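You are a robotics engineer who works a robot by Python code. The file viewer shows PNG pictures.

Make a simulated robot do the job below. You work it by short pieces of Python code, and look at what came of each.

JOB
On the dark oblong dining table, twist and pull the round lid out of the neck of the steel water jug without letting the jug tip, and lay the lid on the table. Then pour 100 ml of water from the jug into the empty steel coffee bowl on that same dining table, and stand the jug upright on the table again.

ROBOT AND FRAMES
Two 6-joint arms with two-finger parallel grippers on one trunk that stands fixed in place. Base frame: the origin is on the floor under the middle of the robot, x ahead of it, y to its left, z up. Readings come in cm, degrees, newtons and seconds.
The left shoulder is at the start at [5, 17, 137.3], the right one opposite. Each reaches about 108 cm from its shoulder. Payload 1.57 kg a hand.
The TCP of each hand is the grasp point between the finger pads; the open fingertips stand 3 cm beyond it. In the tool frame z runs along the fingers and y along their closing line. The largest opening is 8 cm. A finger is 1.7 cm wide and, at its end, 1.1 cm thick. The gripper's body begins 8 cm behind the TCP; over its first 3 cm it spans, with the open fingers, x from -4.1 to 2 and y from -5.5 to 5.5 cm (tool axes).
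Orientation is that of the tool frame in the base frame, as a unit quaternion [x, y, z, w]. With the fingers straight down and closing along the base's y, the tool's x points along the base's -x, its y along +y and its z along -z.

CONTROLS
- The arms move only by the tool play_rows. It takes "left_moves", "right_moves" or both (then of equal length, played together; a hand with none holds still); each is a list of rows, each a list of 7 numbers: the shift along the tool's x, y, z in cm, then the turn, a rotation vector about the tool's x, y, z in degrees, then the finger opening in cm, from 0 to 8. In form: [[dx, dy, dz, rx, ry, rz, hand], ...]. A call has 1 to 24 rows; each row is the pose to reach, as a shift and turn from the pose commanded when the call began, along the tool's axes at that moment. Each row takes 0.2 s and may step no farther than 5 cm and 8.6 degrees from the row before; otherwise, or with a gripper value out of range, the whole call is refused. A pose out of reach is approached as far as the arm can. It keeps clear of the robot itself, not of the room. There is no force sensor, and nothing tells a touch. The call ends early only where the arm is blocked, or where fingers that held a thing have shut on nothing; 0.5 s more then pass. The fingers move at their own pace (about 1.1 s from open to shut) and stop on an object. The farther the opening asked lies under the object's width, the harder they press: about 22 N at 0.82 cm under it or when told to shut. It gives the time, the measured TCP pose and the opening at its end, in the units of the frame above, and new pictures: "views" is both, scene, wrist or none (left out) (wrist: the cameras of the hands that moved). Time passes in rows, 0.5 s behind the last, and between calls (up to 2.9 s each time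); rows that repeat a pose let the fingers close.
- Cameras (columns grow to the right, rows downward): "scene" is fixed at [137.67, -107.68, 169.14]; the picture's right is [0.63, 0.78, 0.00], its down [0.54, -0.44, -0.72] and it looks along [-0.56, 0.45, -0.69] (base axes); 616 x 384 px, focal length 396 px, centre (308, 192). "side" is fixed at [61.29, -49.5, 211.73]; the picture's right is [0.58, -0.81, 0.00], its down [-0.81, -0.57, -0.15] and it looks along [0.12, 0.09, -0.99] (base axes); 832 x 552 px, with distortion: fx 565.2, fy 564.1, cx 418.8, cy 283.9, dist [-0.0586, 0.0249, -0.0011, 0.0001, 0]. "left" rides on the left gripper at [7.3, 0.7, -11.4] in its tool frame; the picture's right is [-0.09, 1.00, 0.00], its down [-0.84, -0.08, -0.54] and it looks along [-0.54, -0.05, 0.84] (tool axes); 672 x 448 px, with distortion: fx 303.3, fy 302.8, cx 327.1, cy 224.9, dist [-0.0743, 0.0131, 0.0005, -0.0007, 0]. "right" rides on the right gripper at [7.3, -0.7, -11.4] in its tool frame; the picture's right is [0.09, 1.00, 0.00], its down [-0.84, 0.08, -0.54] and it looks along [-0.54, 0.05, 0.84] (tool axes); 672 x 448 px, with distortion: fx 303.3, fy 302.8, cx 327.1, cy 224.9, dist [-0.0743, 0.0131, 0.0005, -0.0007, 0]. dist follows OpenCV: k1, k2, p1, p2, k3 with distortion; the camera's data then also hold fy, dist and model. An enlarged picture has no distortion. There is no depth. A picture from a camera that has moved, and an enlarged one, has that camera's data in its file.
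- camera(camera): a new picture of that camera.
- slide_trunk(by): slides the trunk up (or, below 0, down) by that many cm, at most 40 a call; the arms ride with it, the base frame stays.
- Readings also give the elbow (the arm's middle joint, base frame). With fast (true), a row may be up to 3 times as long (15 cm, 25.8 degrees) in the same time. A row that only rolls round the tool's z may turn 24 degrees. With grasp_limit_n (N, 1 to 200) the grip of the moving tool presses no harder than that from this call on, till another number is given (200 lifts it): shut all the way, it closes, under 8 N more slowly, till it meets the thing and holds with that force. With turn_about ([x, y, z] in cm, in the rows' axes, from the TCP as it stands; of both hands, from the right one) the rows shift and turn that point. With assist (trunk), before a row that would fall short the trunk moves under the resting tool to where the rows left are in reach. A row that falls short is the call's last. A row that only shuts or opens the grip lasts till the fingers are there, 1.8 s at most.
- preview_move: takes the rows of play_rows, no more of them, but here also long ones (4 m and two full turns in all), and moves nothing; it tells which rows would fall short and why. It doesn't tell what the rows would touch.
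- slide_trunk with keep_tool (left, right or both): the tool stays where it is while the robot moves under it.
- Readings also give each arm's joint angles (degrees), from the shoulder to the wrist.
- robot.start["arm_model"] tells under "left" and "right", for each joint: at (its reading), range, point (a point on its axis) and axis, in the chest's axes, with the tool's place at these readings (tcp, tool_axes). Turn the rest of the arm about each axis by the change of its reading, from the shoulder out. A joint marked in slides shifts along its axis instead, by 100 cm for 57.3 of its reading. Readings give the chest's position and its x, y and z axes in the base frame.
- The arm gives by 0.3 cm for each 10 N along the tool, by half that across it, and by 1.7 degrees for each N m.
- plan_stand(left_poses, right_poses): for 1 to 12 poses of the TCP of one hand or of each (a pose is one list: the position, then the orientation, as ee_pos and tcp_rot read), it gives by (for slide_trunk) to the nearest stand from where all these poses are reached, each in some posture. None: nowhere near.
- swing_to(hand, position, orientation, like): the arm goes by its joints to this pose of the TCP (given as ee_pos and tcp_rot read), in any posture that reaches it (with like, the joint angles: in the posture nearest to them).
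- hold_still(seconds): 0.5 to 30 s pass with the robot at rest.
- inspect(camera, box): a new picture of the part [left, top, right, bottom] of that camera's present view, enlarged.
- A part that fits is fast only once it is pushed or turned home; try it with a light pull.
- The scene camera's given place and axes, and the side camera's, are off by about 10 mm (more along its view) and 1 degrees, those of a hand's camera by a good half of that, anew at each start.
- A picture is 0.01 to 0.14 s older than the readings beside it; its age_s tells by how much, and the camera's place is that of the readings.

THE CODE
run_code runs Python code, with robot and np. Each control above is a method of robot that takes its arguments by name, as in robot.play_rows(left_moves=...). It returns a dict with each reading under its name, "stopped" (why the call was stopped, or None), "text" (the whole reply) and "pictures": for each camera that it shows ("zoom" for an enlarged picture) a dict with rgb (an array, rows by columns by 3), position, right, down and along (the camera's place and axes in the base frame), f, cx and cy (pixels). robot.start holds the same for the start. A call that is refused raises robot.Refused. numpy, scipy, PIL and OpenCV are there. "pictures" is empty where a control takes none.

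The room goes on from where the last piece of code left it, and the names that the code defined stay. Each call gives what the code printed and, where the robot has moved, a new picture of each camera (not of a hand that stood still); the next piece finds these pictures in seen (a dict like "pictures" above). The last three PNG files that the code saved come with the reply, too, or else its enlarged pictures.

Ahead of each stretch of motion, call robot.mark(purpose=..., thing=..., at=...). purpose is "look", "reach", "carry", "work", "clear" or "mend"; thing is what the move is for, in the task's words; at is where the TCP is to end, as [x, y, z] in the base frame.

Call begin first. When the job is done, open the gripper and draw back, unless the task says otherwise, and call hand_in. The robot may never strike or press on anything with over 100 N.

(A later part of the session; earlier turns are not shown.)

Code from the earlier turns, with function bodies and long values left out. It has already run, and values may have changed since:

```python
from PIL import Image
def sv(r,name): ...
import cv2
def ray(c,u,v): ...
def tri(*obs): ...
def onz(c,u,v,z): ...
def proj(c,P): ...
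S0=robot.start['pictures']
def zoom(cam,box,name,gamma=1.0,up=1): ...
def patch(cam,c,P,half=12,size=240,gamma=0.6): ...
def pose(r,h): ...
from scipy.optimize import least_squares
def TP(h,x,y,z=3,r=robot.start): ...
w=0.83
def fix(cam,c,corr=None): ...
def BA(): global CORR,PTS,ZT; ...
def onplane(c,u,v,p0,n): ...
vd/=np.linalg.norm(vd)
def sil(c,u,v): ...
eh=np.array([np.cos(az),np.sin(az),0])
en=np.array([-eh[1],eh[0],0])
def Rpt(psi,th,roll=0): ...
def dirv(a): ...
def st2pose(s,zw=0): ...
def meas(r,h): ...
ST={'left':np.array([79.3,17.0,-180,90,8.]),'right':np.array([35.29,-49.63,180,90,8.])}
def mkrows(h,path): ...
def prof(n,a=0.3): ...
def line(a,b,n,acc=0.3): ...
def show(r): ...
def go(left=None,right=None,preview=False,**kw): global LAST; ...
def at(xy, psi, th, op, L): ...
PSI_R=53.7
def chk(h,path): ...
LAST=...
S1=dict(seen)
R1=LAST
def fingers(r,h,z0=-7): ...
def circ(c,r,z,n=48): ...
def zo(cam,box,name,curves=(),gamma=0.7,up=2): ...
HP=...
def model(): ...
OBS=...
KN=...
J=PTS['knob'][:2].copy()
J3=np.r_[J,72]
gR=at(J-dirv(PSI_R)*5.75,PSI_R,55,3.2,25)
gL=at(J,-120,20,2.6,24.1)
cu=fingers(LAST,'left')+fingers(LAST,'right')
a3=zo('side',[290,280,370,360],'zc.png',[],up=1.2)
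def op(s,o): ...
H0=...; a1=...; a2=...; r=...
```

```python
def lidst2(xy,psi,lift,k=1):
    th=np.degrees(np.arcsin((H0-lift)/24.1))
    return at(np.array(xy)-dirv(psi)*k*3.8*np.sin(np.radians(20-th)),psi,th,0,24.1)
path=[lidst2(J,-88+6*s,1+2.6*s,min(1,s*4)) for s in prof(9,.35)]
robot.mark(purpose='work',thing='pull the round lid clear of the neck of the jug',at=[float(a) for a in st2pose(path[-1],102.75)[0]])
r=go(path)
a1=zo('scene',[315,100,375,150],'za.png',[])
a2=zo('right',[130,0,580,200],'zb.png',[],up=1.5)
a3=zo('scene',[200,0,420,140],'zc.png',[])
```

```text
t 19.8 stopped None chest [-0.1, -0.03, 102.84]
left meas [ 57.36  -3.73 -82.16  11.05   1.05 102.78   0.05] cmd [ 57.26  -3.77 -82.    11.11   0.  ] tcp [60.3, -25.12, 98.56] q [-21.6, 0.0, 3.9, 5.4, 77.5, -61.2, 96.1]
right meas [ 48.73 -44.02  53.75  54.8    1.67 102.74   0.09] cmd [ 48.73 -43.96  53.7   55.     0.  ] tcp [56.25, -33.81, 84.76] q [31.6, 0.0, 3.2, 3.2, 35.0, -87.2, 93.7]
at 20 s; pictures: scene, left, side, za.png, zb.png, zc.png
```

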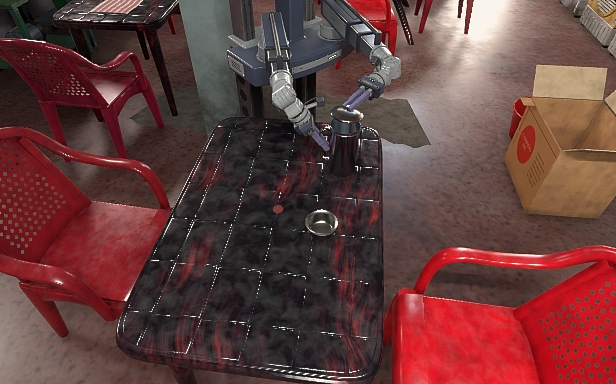

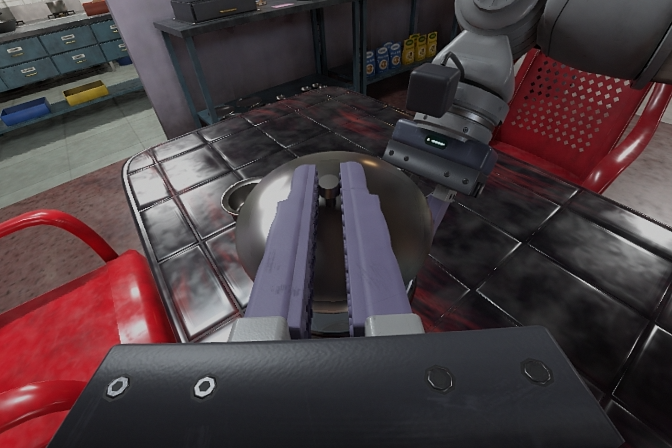

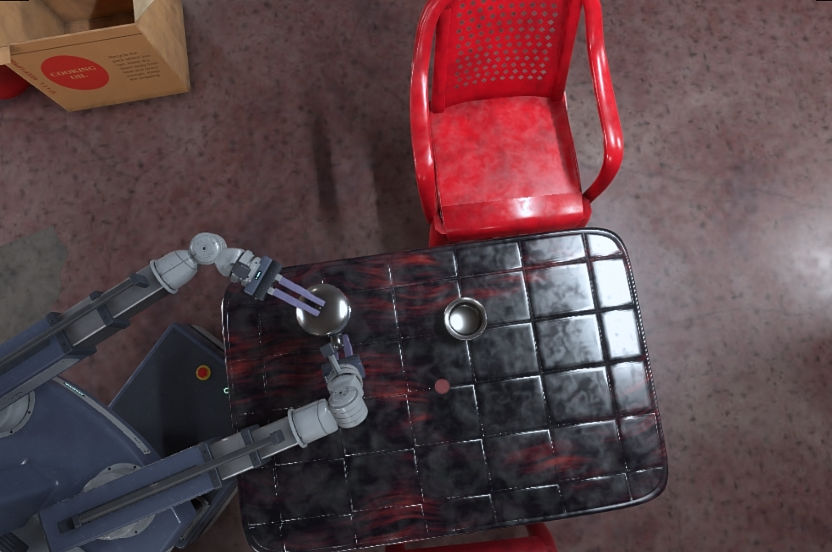

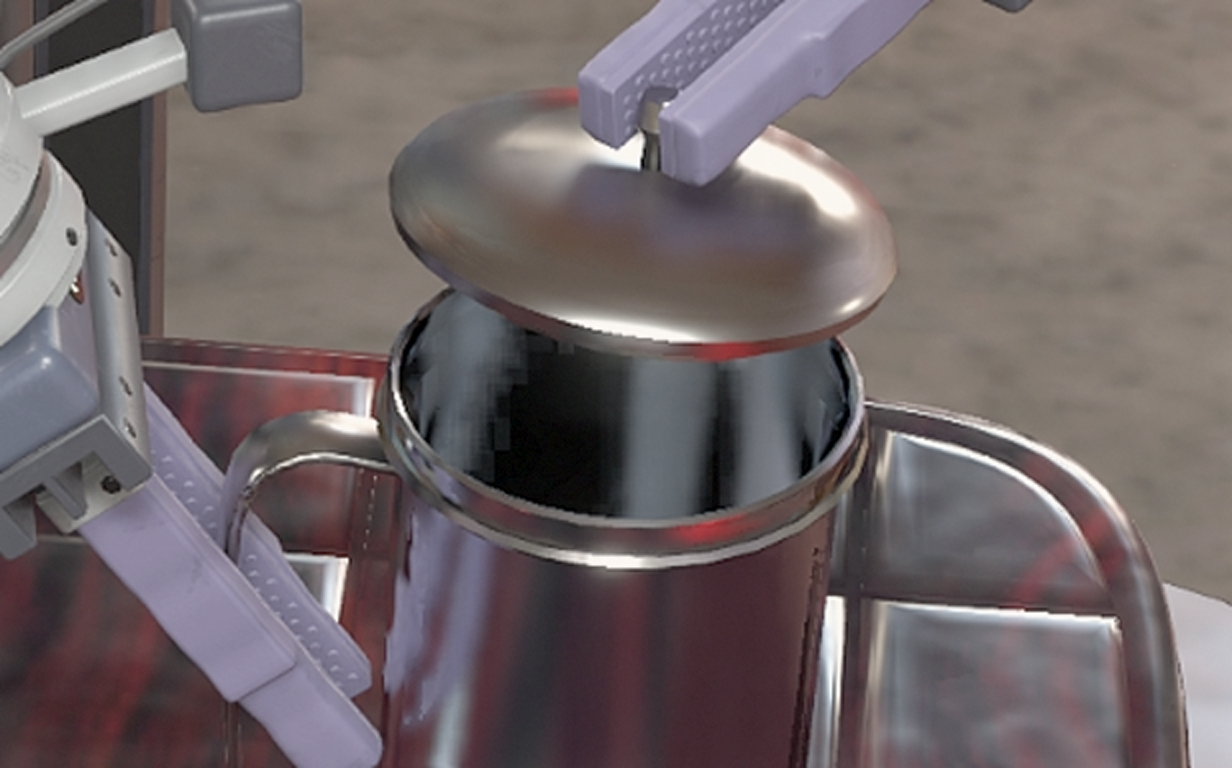

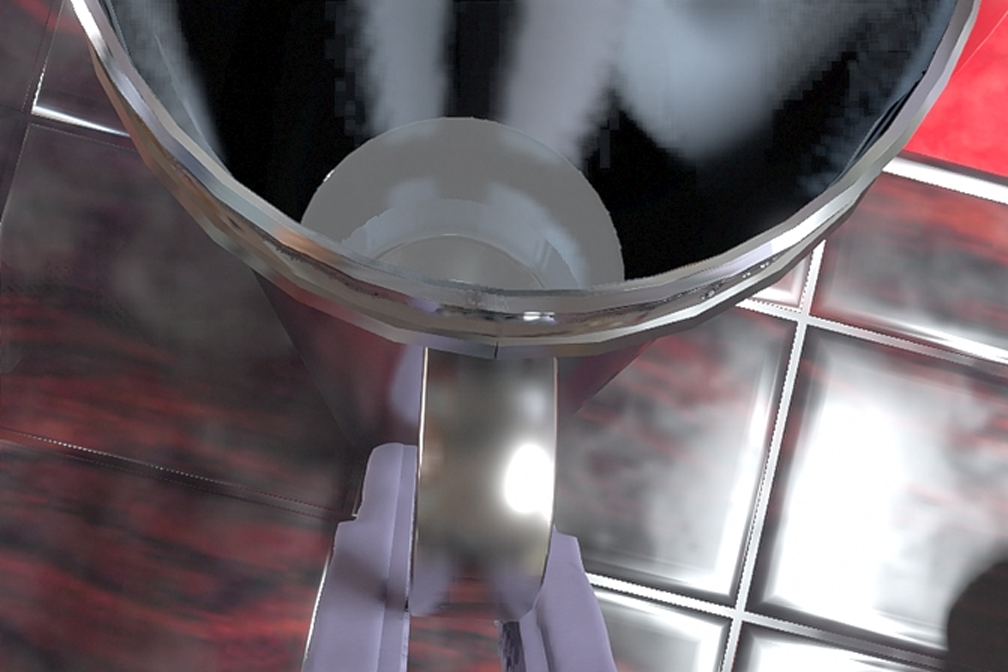

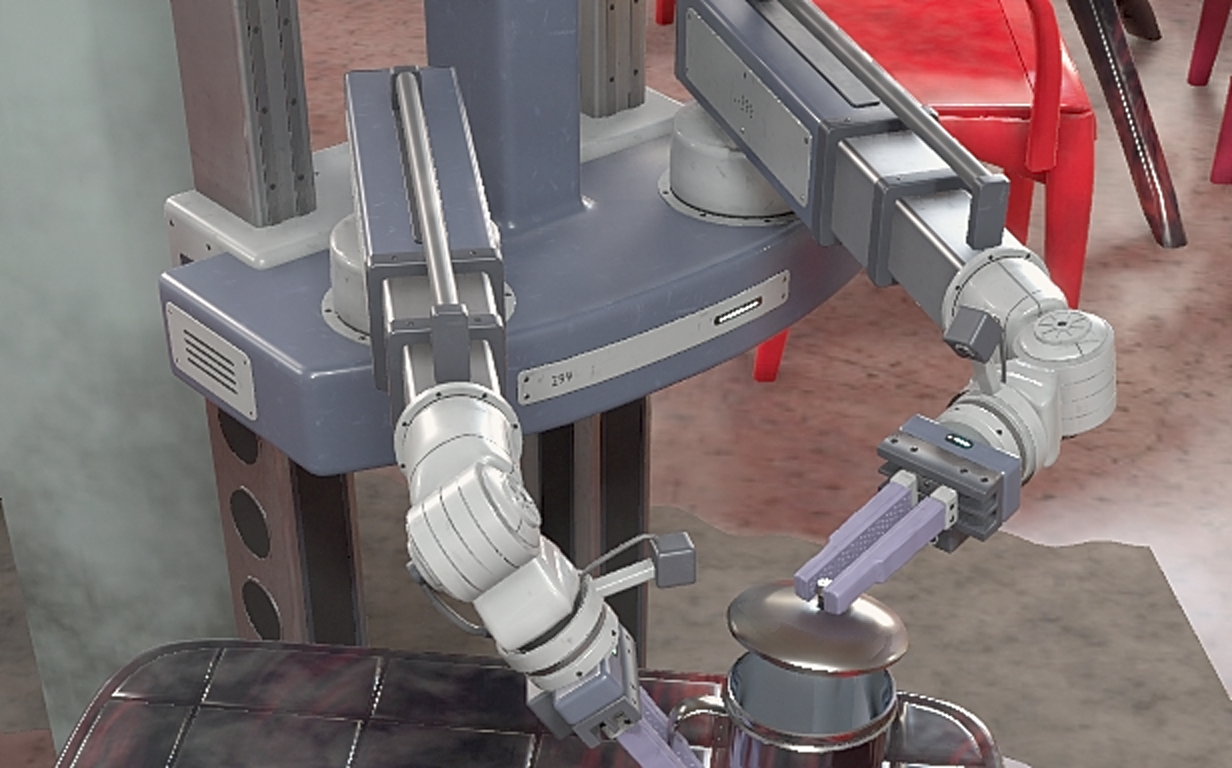

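```python
W1=a2;RW1=LAST;LID1=a1
C=fix('scene',a3)
for n,u,v in[('corner top',318,372),('left top',162,275),('front top',560,335),('front top',700,280),('front top',800,235),('shoulder ring L',740,185)]:
    print(n,onz(C,u/2,v/2,91.9))
P=onz(C,318/2,372/2,91.9)
print('bottom',onplane(C,325/2,475/2,P,vd))
for u,v in[(130,655),(200,640),(400,647),(700,673),(60,765)]: print('table',onz(C,u/2,v/2,72))
s1=zo('side',[100,420,300,552],'za.png',[],gamma=0.5,up=1.5)
C=fix('right',W1)
print(C['position'],(C['position']-J3)@eh)
for n,pts in (('water',[(303,219),(330,173),(385,131),(468,117),(540,137),(595,188),(621,250)]),('bottom',[(372,258),(410,238),(455,233),(505,246),(545,282)]),('rim in',[(105,0),(150,85),(215,165),(290,222),(390,272),(500,290),(600,285),(700,258),(800,200),(890,110),(950,10)])):
    for z in {'water':(77,78,79,80,81),'bottom':(72,72.5,73),'rim in':(91.2,91.5,91.8)}[n]:
        Q=np.array([onz(C,u/1.5,v/1.5,z)[:2] for u,v in pts])
        s=least_squares(lambda x:np.linalg.norm(Q-x[:2],axis=1)-x[2],np.r_[J,4.8])
        print(n,z,s.x,np.linalg.norm(Q-J,axis=1))
```

```text
corner top [  9.63 -29.28  91.9 ]
left top [-11.1  -29.96  91.9 ]
front top [ 16.25 -11.88  91.9 ]
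front top [15.98  2.34 91.9 ]
front top [15.   13.94 91.9 ]
shoulder ring L [ 4.82 16.56 91.9 ]
bottom [  9.48 -29.43  83.46]
table [  5.26 -45.91  72.  ]
table [  6.92 -40.63  72.  ]
table [ 17.51 -29.05  72.  ]
table [ 34.83 -13.19  72.  ]
table [ 14.17 -57.02  72.  ]
[ 55.68 -33.53  97.7 ] 7.567723104496959
water 77 [ 62.06 -26.57   5.59] [5.99 6.53 7.06 7.37 7.45 7.15 6.65]
water 78 [ 61.75 -26.9    5.32] [5.52 5.95 6.39 6.65 6.74 6.52 6.14]
water 79 [ 61.44 -27.24   5.05] [5.08 5.39 5.72 5.93 6.04 5.9  5.64]
water 80 [ 61.13 -27.58   4.78] [4.66 4.84 5.05 5.21 5.34 5.29 5.17]
water 81 [ 60.82 -27.91   4.51] [4.28 4.32 4.4  4.48 4.64 4.71 4.73]
bottom 72 [ 61.54 -27.21   5.  ] [5.55 5.81 5.98 6.1  5.95]
bottom 72.5 [ 61.42 -27.33   4.9 ] [5.32 5.56 5.72 5.85 5.72]
bottom 73 [ 61.31 -27.45   4.81] [5.1  5.31 5.45 5.59 5.5 ]
rim in 91.2 [ 60.92 -27.76   4.89] [4.57 4.57 4.62 4.64 4.72 4.72 4.75 4.81 4.86 4.97 5.13]
rim in 91.5 [ 60.68 -28.03   4.66] [4.54 4.6  4.7  4.75 4.85 4.85 4.87 4.88 4.88 4.9  4.96]
rim in 91.8 [ 60.44 -28.3    4.44] [4.53 4.65 4.79 4.87 4.98 4.98 4.98 4.97 4.91 4.85 4.82]
at 20 s; pictures: za.png
```

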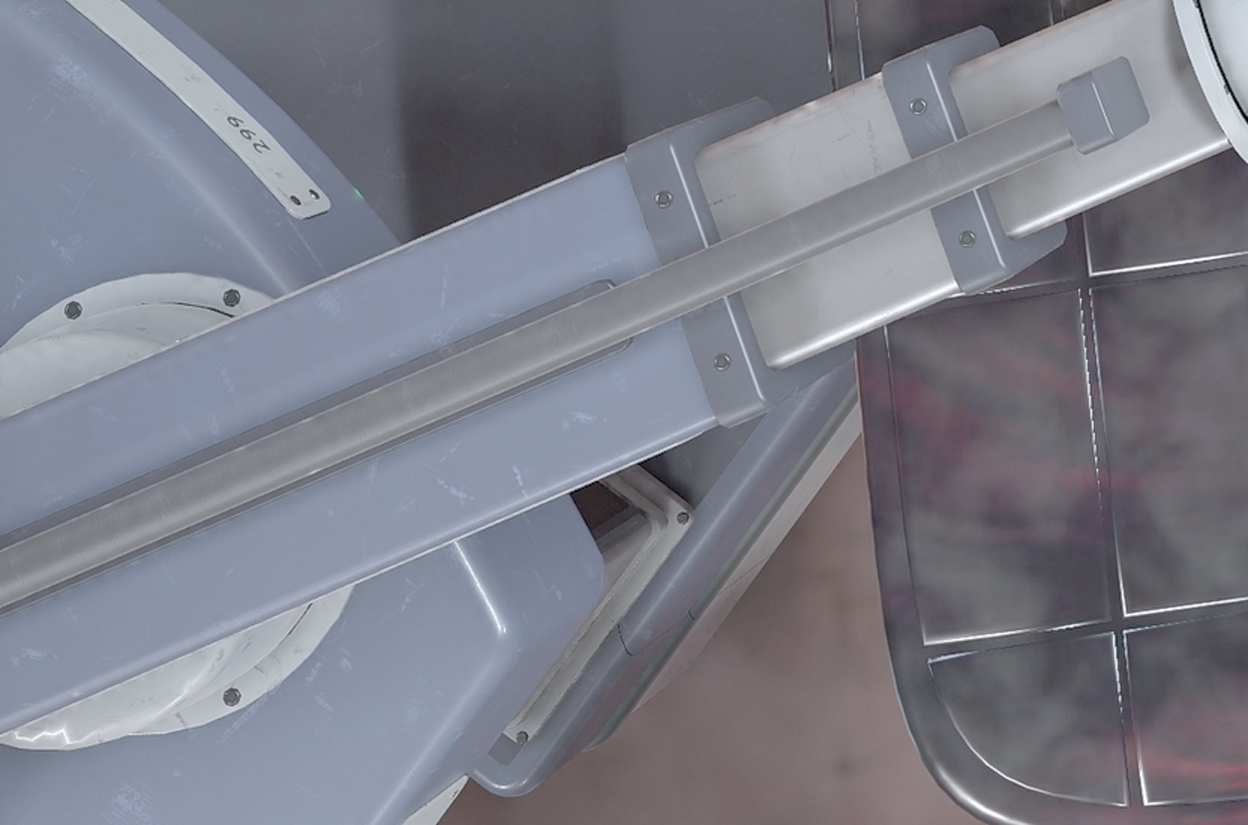

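```python
PL=np.array([49.3,-16.3])
n=16
pL=[]
for s in prof(n,.35):
    k=np.clip((s-0.68)/0.32,0,1);k=k*k*(3-2*k)
    pL.append(lidst2(J+(PL-J)*s,-82-6*s,3.6*(1-k)))
def rst(rt,th,o,xy=None,psi=None):
    xy=J if xy is None else xy;psi=PSI_R if psi is None else psi
    return at(xy-dirv(psi)*rt,psi,th,o,25)
pR=[op(ST['right'],3.8)]*4+[rst(5.75+5.5*(1-(1-s)**2),55-40*s,3.8) for s in prof(n-4,.4)]
chk('left',pL);chk('right',pR)
go(pL,pR,preview=True)
robot.mark(purpose='carry',thing='round lid, to the table',at=[float(a) for a in st2pose(pL[-1],83.7)[0]])
r=go(pL,pR)
a1=zo('side',[285,270,375,360],'za.png',[],up=1.4);W2=a1
a2=zo('scene',[290,85,380,165],'zb.png',[]);W3=a2
```

```text
left reach 44.8 56.1 bend 61.1 75.2
right reach 51.2 52.4 bend 87.3 101.9
left max step [1.56 2.96]
right max step [1.68 4.7 ]
every row is in reach
t 24.2 stopped None chest [-0.12, -0.02, 102.84]
left meas [ 48.57   6.38 -88.02  19.7    1.05 102.73   0.01] cmd [ 48.51   6.33 -88.    20.     0.  ] tcp [49.28, -14.32, 95.31] q [-13.7, 0.0, 0.6, 2.1, 69.5, -75.2, 95.4]
right meas [ 39.7  -56.3   53.66  14.79   3.75 102.67  -0.11] cmd [ 39.67 -56.3   53.7   15.     3.8 ] tcp [52.29, -39.16, 97.05] q [48.6, 0.0, 3.5, 3.5, 74.8, -101.8, 86.9]
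at 24 s; pictures: scene, right, left, side, za.png, zb.png
```

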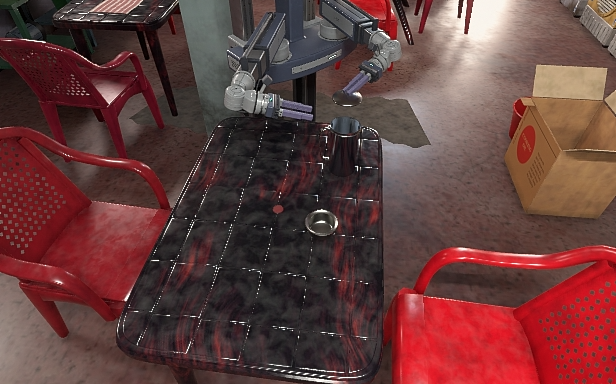

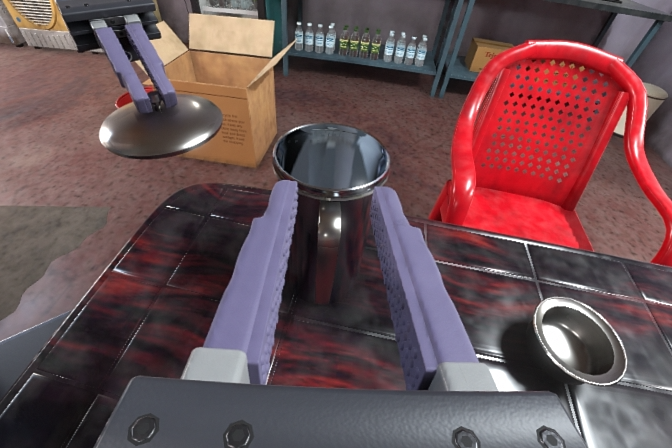

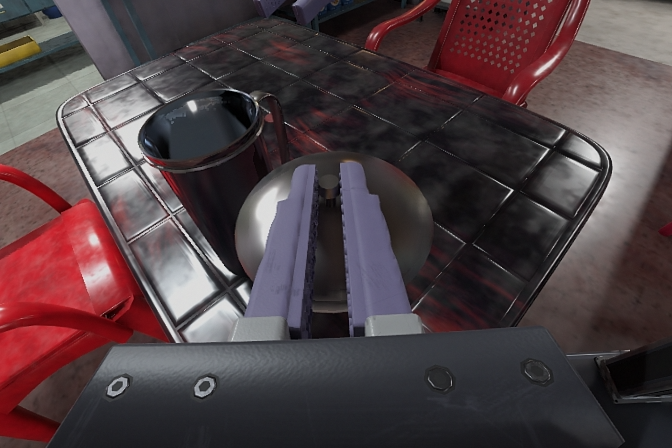

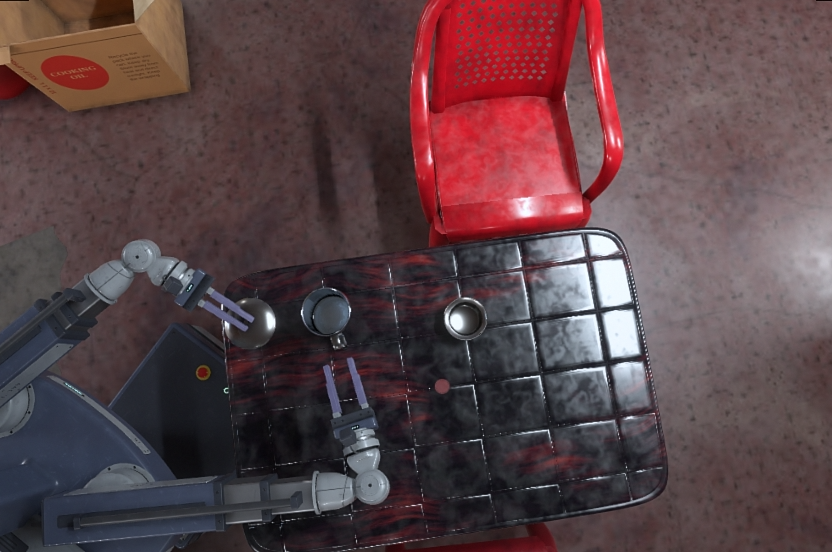

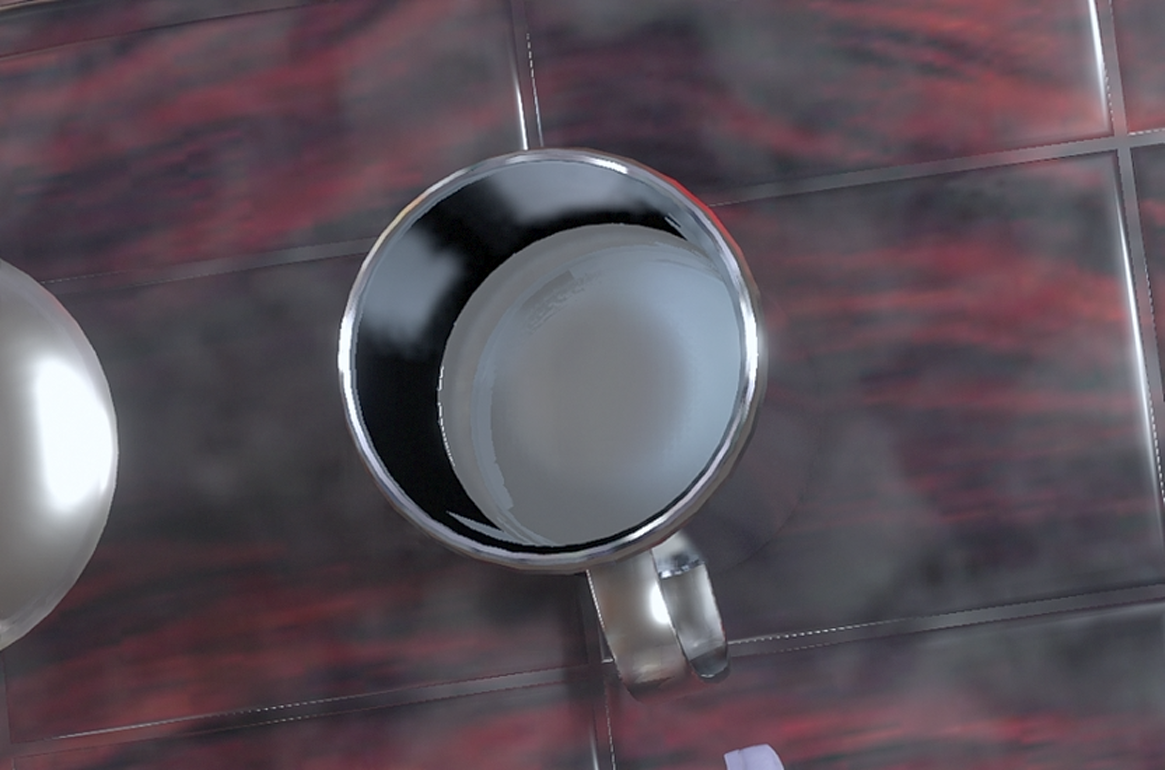

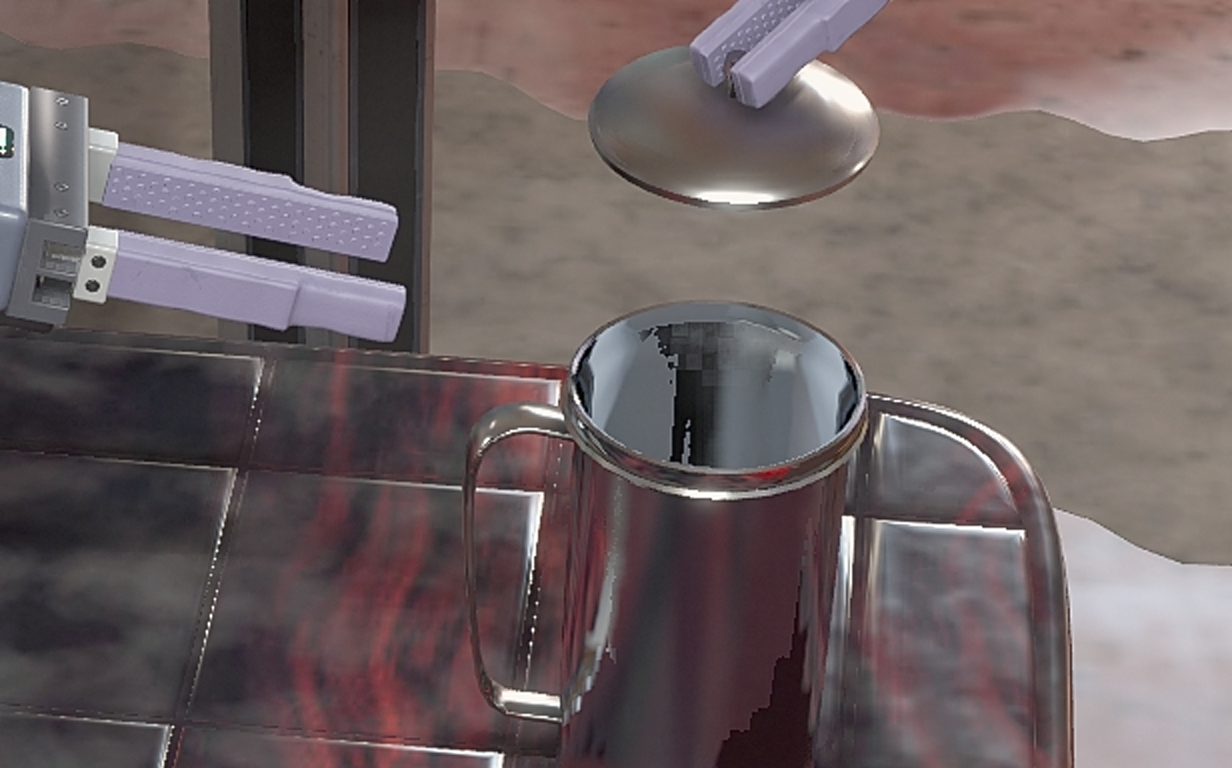

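```python
R2=LAST
a1=zo('right',[85,80,235,175],'za.png',[],up=1.5)
a2=zo('right',[255,110,405,215],'zb.png',[],up=1.5)
a3=zo('right',[510,285,650,395],'zc.png',[],up=1.5);BW0=a3
def fitc(obs,x0,fixed=None):
    def res(x):
        r=[]
        for C,pts,up in obs:
            for u,v in pts: r.append(np.linalg.norm(onz(C,u/up,v/up,x[2])[:2]-x[:2])-x[3])
        if fixed:
            for i,val in fixed.items(): r.append(30*(x[i]-val))
        return r
    s=least_squares(res,x0);return s.x,round(float(np.abs(s.fun).max()),3)
CW2,CW3=fix('side',W2),fix('scene',W3)
rim_s=[(356,360),(410,222),(550,161),(690,222),(745,350),(690,492),(555,553),(412,497)]
rim_c=[(575,390),(620,330),(720,308),(820,338),(860,395),(815,450),(715,470),(615,445)]
x,e=fitc([(CW2,rim_s,1.4),(CW3,rim_c,2)],[*J,91.5,4.8]);print('rim inner',x,e);RIM=x
ws=[(440,400),(455,325),(500,264),(560,231),(618,223),(685,239),(452,465),(480,512)]
print('water side',fitc([(CW2,ws,1.4)],[*J,80,4.8],{0:x[0],1:x[1]}))
wr=[(303,219),(330,173),(385,131),(468,117),(540,137),(595,188),(621,250)]
print('water right',fitc([(fix('right',W1),wr,1.5)],[*J,80,4.8],{0:x[0],1:x[1]}))
print('water both',fitc([(CW2,ws,1.4),(fix('right',W1),wr,1.5)],[*J,80,4.8]))
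p,R=pose(LAST,'left');K=p+2.1*R[:,2];print('grip',K)
print('lid edge',fitc([(CW3,[(589,132),(879,135),(735,211),(640,192),(830,191)],2)],[*K[:2],91.5,5.4],{0:K[0],1:K[1]}))
```

```text
rim inner [ 60.69 -27.8   91.4    4.87] 0.166
water side (array([ 60.69, -27.8 ,  80.68,   4.67]), 0.088)
water right (array([ 60.69, -27.8 ,  81.19,   4.39]), 0.191)
water both (array([ 60.8 , -27.88,  80.66,   4.71]), 0.124)
grip [ 49.35 -16.3   94.6 ]
lid edge (array([ 49.35, -16.3 ,  91.73,   5.46]), 0.198)
at 24 s; pictures: za.png, zb.png, zc.png
```

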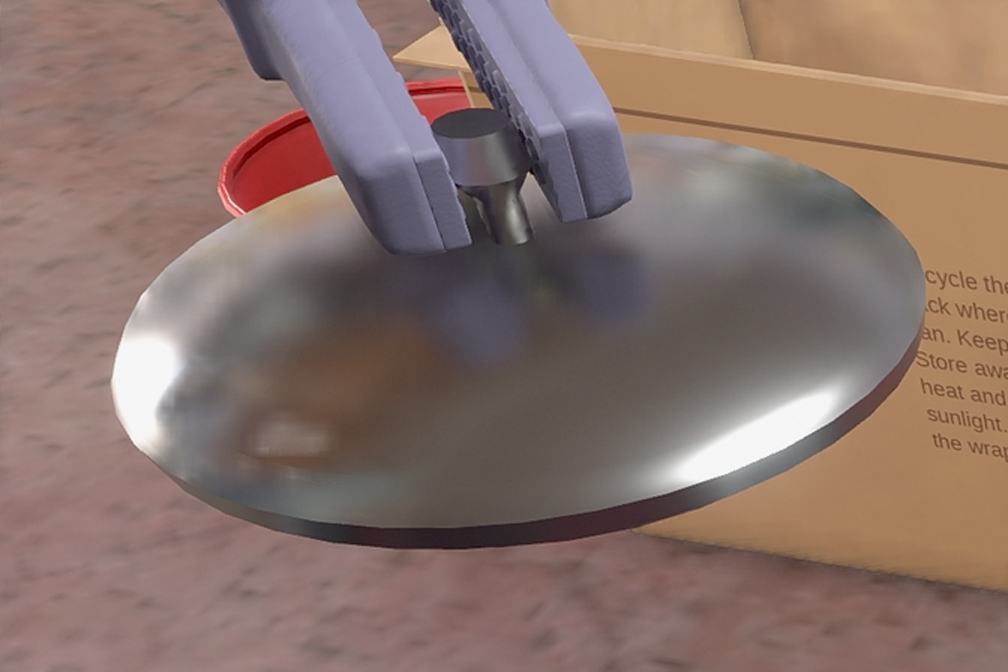

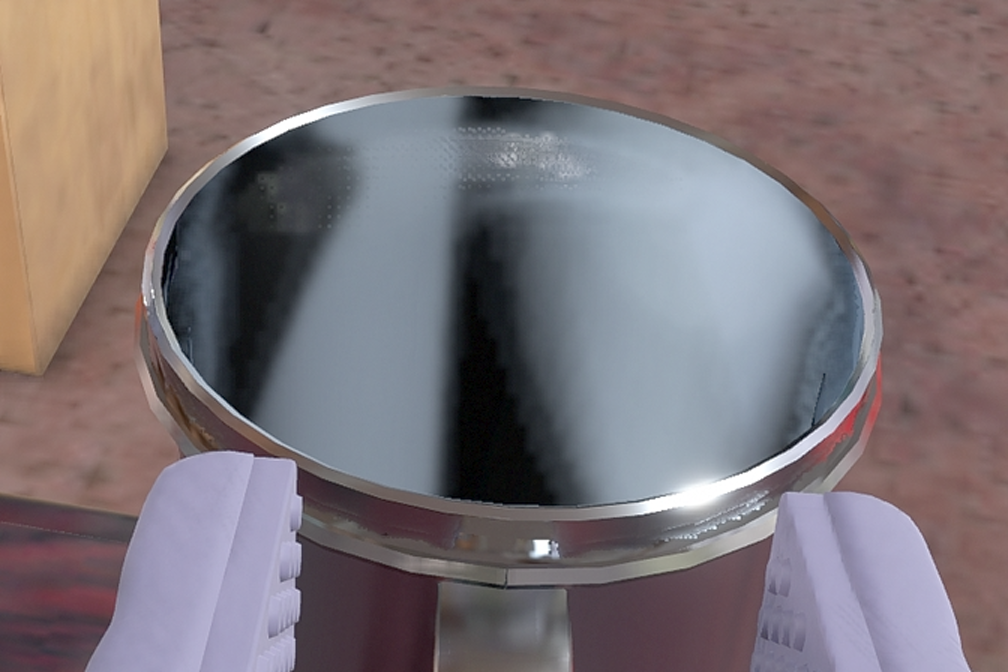

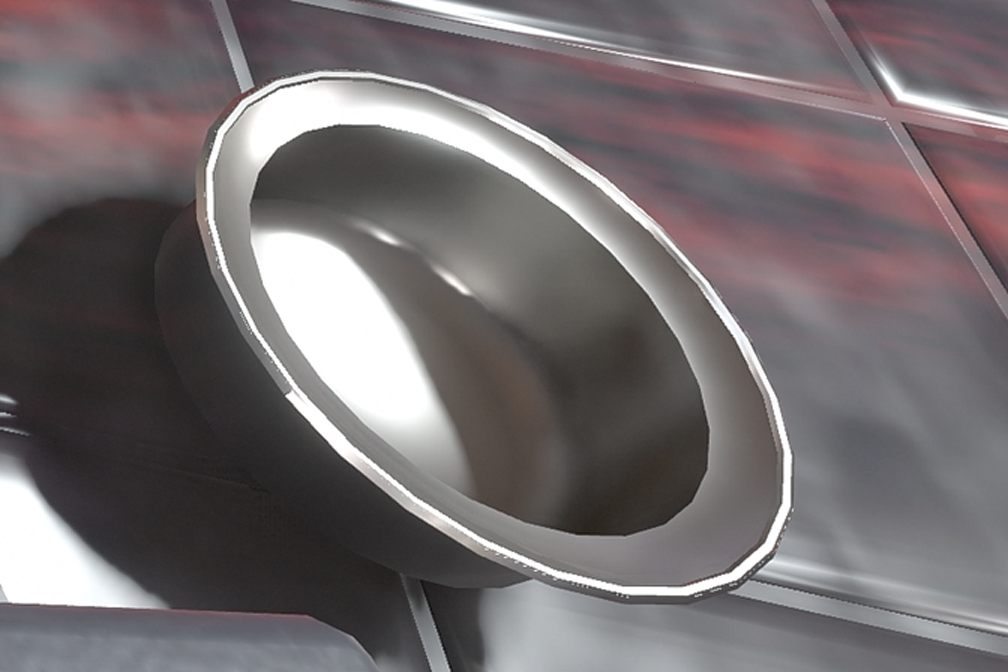

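```python
r=robot.slide_trunk(by=-19.0);LAST=r;show(r)
p,R=pose(LAST,'left');K=p+2.1*R[:,2];print('grip',K)
c=robot.camera(camera='right')['pictures']['right']
u,v=proj(fix('right',c),K-[0,0,2.5])[0]
a1=zo('right',[int(u-75),int(v-50),int(u+75),int(v+50)],'za.png',[],up=1.5,gamma=0.55)
u,v=proj(fix('scene',S0['scene']),K-[0,0,2.5])[0]
a2=zo('left',[220,130,440,330],'zb.png',[],up=1.5,gamma=0.55)
```

```text
t 27.0 stopped None chest [-0.1, -0.21, 83.86]
left meas [ 48.54   6.33 -88.09  19.88   1.05  83.74  -0.04] cmd [ 48.51   6.33 -88.    20.     0.  ] tcp [49.24, -14.35, 76.26] q [-13.7, 0.0, 0.6, 2.1, 69.5, -75.2, 95.4]
right meas [ 39.63 -56.31  53.84  14.86   3.75  83.72  -0.17] cmd [ 39.67 -56.3   53.7   15.     3.8 ] tcp [52.16, -39.13, 78.08] q [48.6, 0.0, 3.5, 3.5, 74.7, -101.8, 86.9]
grip [ 49.31 -16.32  75.55]
at 27 s; pictures: scene, right, left, side, za.png, zb.png
```

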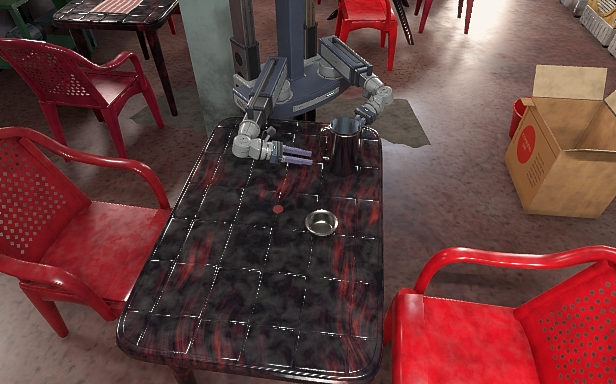

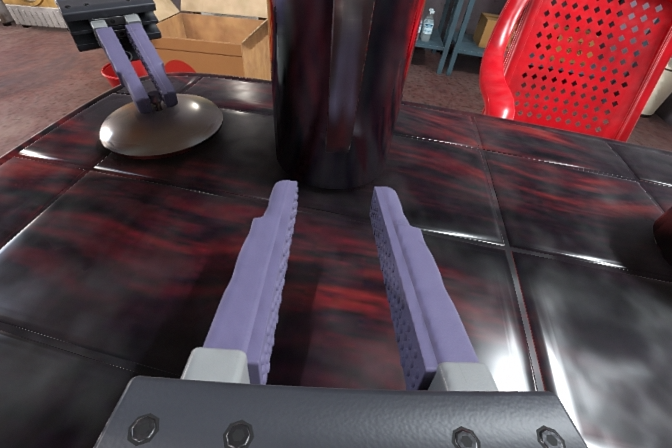

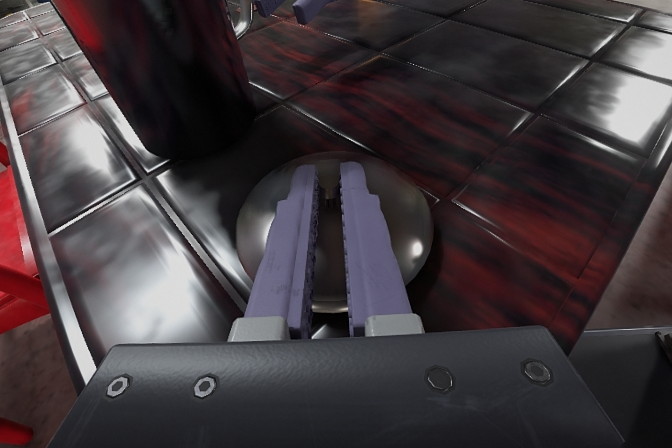

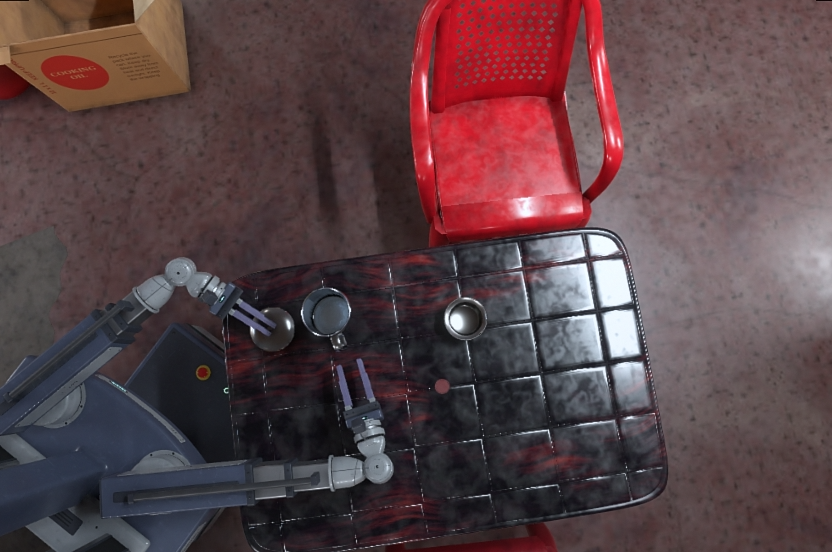

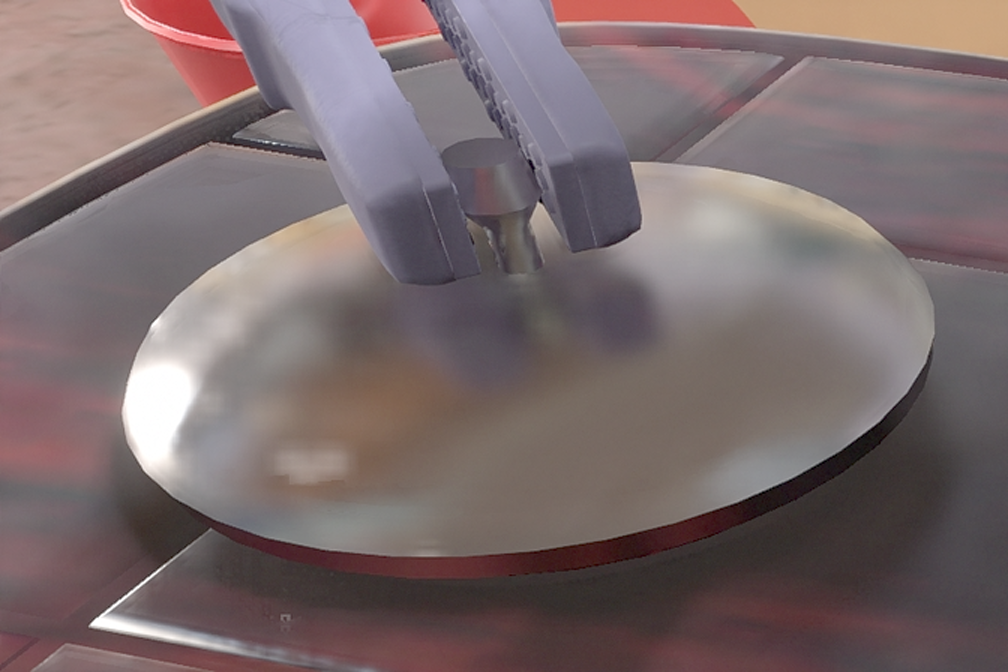

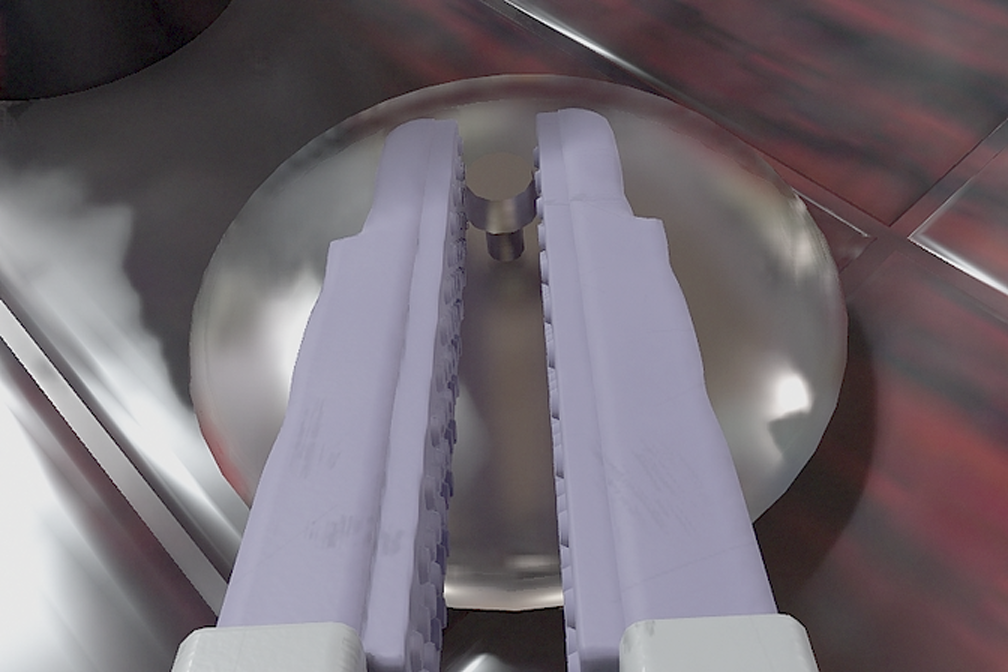

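```python
dn=lidst2(PL,-88,-0.36)
r=go([lidst2(PL,-88,-0.22),dn,op(dn,3.5)])
a1=zo('right',[85,80,235,175],'zc.png',[],up=1,gamma=0.55)
if not r['stopped']:
    robot.mark(purpose='clear',thing='round lid, laid on the table',at=[float(a) for a in st2pose(dn,102.75)[0]])
    r=robot.slide_trunk(by=19.0);LAST=r;show(r)
    pR=[rst(11.25-5.7*s**1.5,15+45*s,3.8) for s in prof(12,.4)]
    robot.mark(purpose='reach',thing='handle of the steel water jug',at=[float(a) for a in st2pose(pR[-1],102.75)[0]])
    r=go(None,pR)
    a1=zo('scene',[305,100,385,180],'za.png',[])
    a2=zo('right',[200,0,500,300],'zb.png',[],up=1.5)
```

```text
t 28.7 stopped None chest [-0.11, -0.21, 83.85]
left meas [ 48.4    6.13 -87.93  20.8    3.44  83.81   0.15] cmd [ 48.52   6.14 -88.    20.91   3.5 ] tcp [49.12, -14.42, 76.0] q [-14.0, 0.0, 0.6, 2.1, 68.5, -75.1, 95.9]
right meas [ 39.63 -56.31  53.84  14.86   3.75  83.71  -0.17] cmd [ 39.67 -56.3   53.7   15.     3.8 ] tcp [52.16, -39.13, 78.07] q [48.5, 0.0, 3.5, 3.5, 74.7, -101.8, 86.9]
t 31.4 stopped None chest [0.03, -0.05, 102.79]
left meas [ 48.57   6.07 -88.05  20.91   3.44 102.71   0.16] cmd [ 48.52   6.14 -88.    20.91   3.5 ] tcp [49.25, -14.47, 94.86] q [-14.0, 0.0, 0.6, 2.1, 68.4, -75.1, 96.0]
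right meas [ 39.83 -56.26  53.84  14.86   3.75 102.63  -0.17] cmd [ 39.67 -56.3   53.7   15.     3.8 ] tcp [52.36, -39.08, 96.99] q [48.5, 0.0, 3.5, 3.5, 74.7, -101.7, 86.9]
t 34.0 stopped None chest [0.04, -0.03, 102.79]
left meas [ 48.55   6.09 -87.98  20.87   3.44 102.72   0.21] cmd [ 48.52   6.14 -88.    20.91   3.5 ] tcp [49.25, -14.45, 94.88] q [-13.9, 0.0, 0.6, 2.1, 68.4, -75.1, 95.9]
right meas [ 49.99 -42.46  53.92  59.6    3.75 102.76  -0.16] cmd [ 49.94 -42.32  53.7   60.     3.8 ] tcp [56.5, -33.43, 83.78] q [29.4, 0.0, 3.3, 3.3, 30.1, -86.8, 95.8]
at 34 s; pictures: scene, right, left, side, zc.png, za.png, zb.png
```

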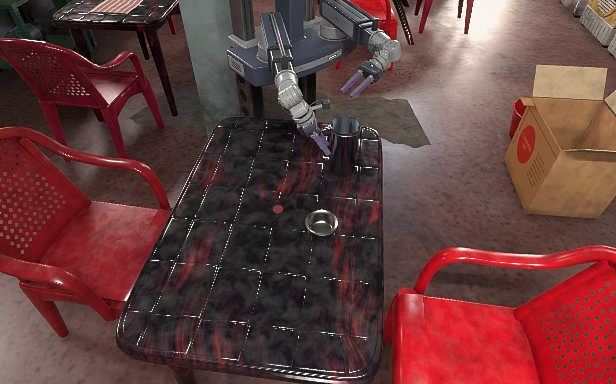

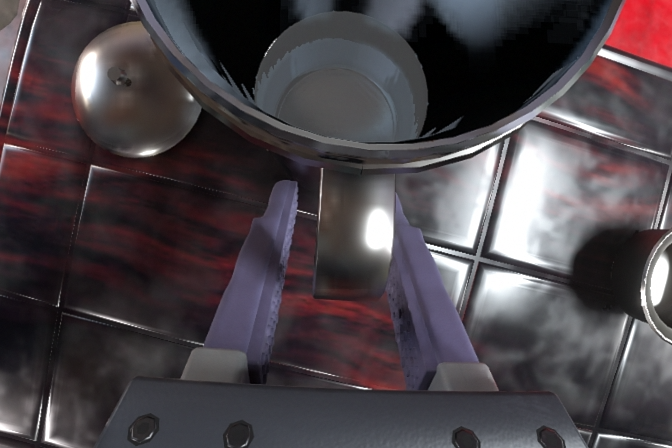

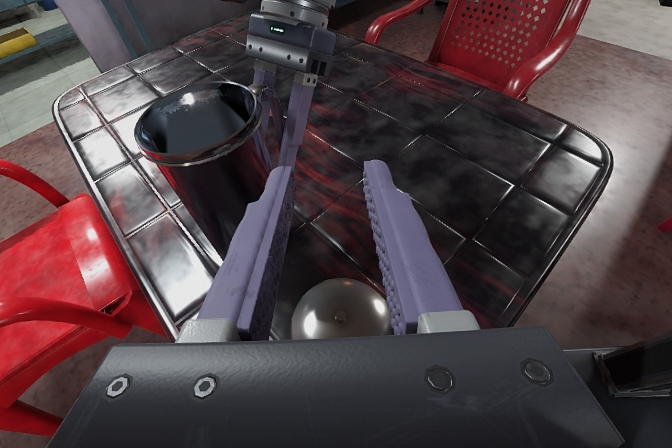

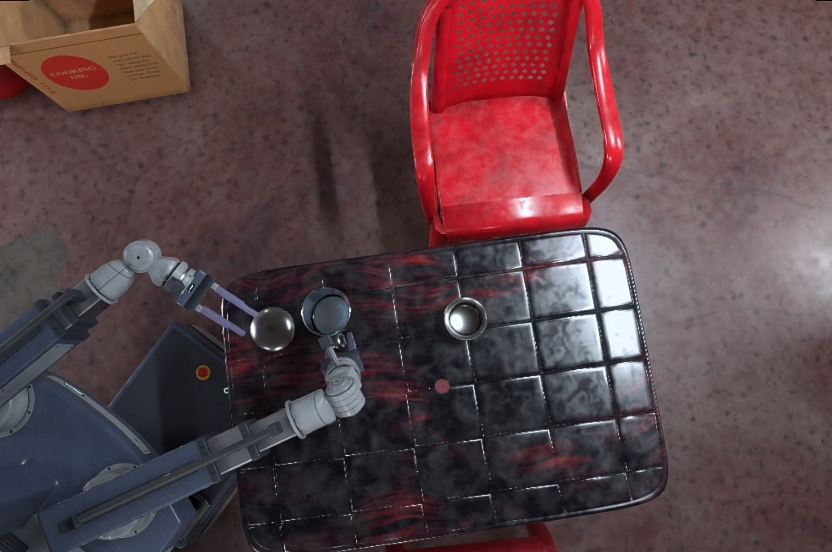

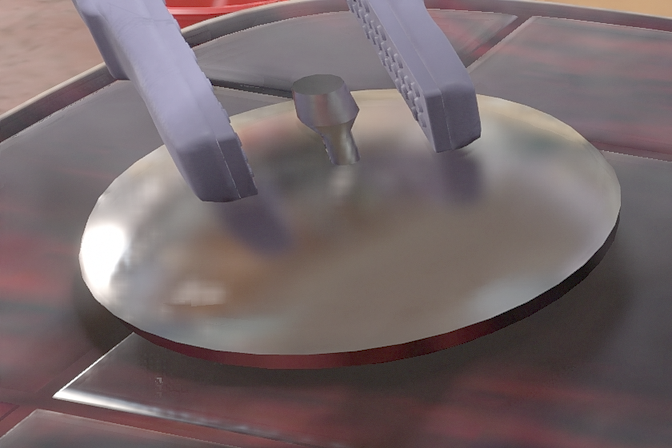

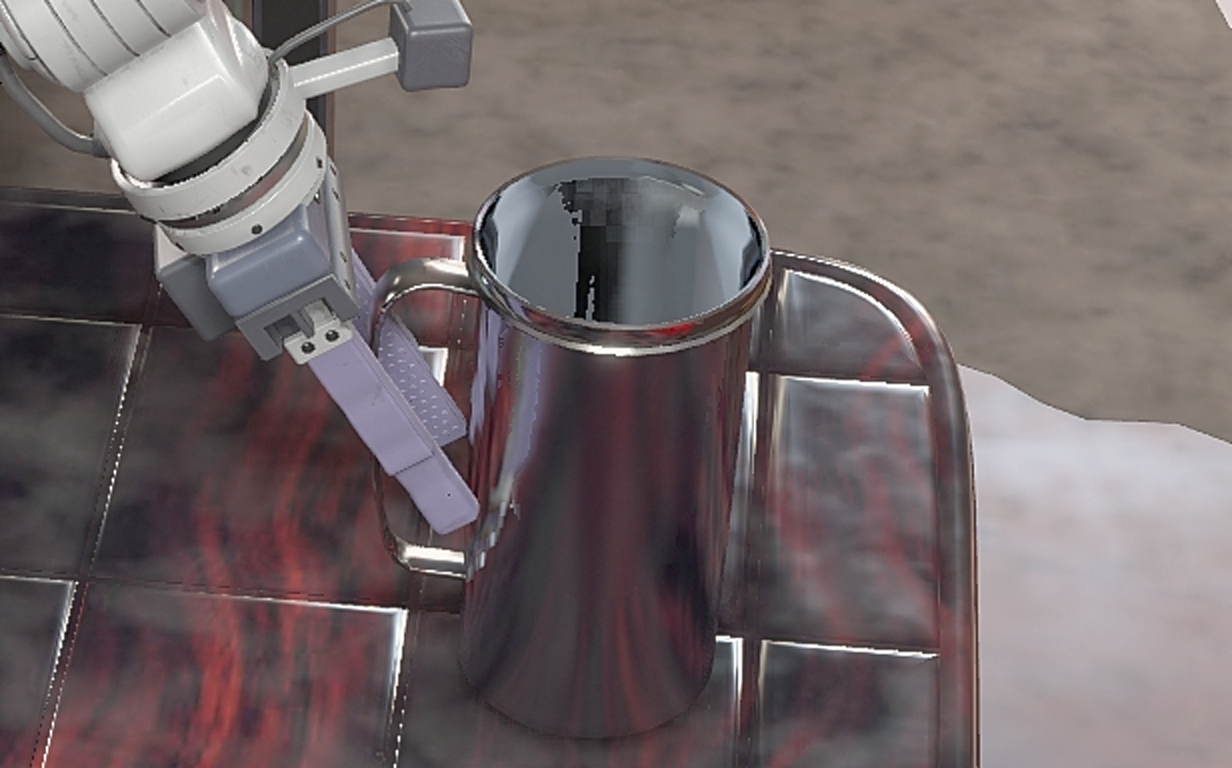

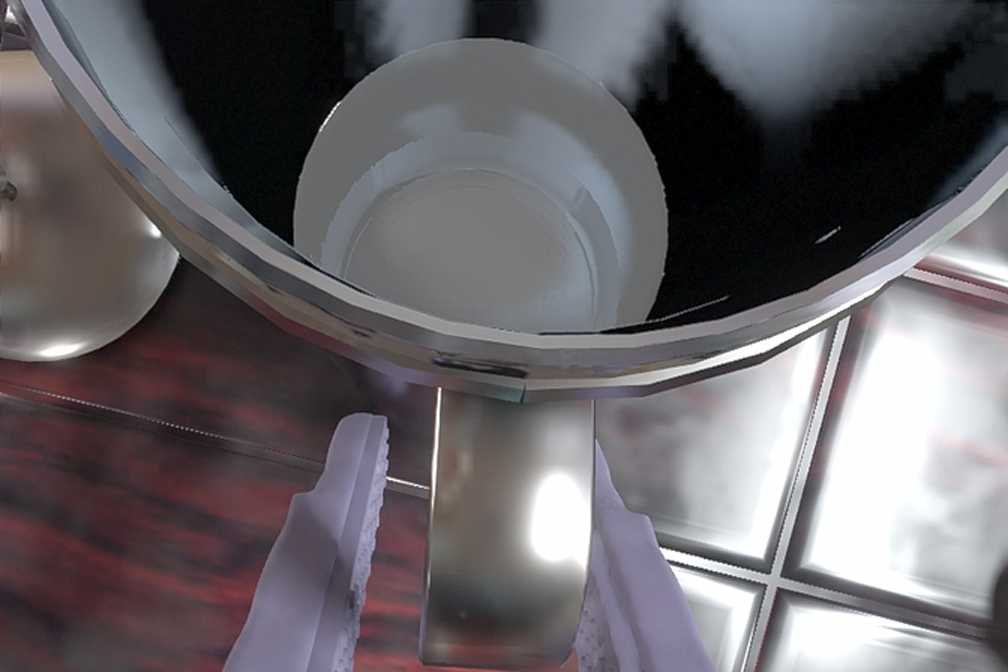

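```python
W4=a2
w4=[(293,220),(305,158),(338,102),(400,56),(470,38),(560,57),(620,108),(660,185),(667,240),(652,308)]
print('water',fitc([(CW2,ws,1.4),(fix('right',W1),wr,1.5),(fix('right',W4),w4,1.5)],[*J,80,4.8]))
BE=zo('scene',[300,205,344,241],'zc.png',[],gamma=0.7)
r=go(None,[op(ST['right'],0)]);RG=r;GST=ST['right'].copy()
G0=robot.camera(camera='right')['pictures']['right']
if 1.3<r['right_gripper_width']<2:
    robot.mark(purpose='carry',thing='steel water jug, to the coffee bowl',at=[float(a) for a in st2pose(GST,112.05)[0]])
    r=robot.slide_trunk(by=9.3);LAST=r;show(r)
    G1=robot.camera(camera='right')['pictures']['right']
    Image.fromarray(np.hstack([G0['rgb'],G1['rgb']])).save('zb.png')
    a1=zo('scene',[300,80,390,180],'za.png',[])
```

```text
water (array([ 60.81, -27.82,  80.71,   4.66]), 0.128)
t 35.0 stopped None chest [0.04, -0.04, 102.78]
left meas [ 48.55   6.08 -87.98  20.87   3.44 102.71   0.21] cmd [ 48.52   6.14 -88.    20.91   3.5 ] tcp [49.25, -14.46, 94.87] q [-14.0, 0.0, 0.6, 2.1, 68.4, -75.1, 95.9]
right meas [ 50.07 -42.37  53.99  59.84   1.65 102.78  -0.25] cmd [ 49.94 -42.32  53.7   60.     0.  ] tcp [56.5, -33.38, 83.76] q [29.4, 0.0, 3.3, 3.3, 30.0, -86.8, 95.9]
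t 36.7 stopped None chest [0.09, -0.06, 111.99]
left meas [ 48.48   6.1  -87.93  20.8    3.44 112.     0.15] cmd [ 48.52   6.14 -88.    20.91   3.5 ] tcp [49.2, -14.45, 104.19] q [-13.9, 0.0, 0.6, 2.1, 68.4, -75.2, 95.9]
right meas [ 50.04 -42.61  54.01  59.94   1.65 112.07  -0.3 ] cmd [ 49.94 -42.32  53.7   60.     0.  ] tcp [56.44, -33.64, 93.03] q [29.5, 0.0, 3.4, 3.4, 30.0, -86.9, 95.8]
at 37 s; pictures: scene, right, left, side, zc.png, zb.png, za.png
```

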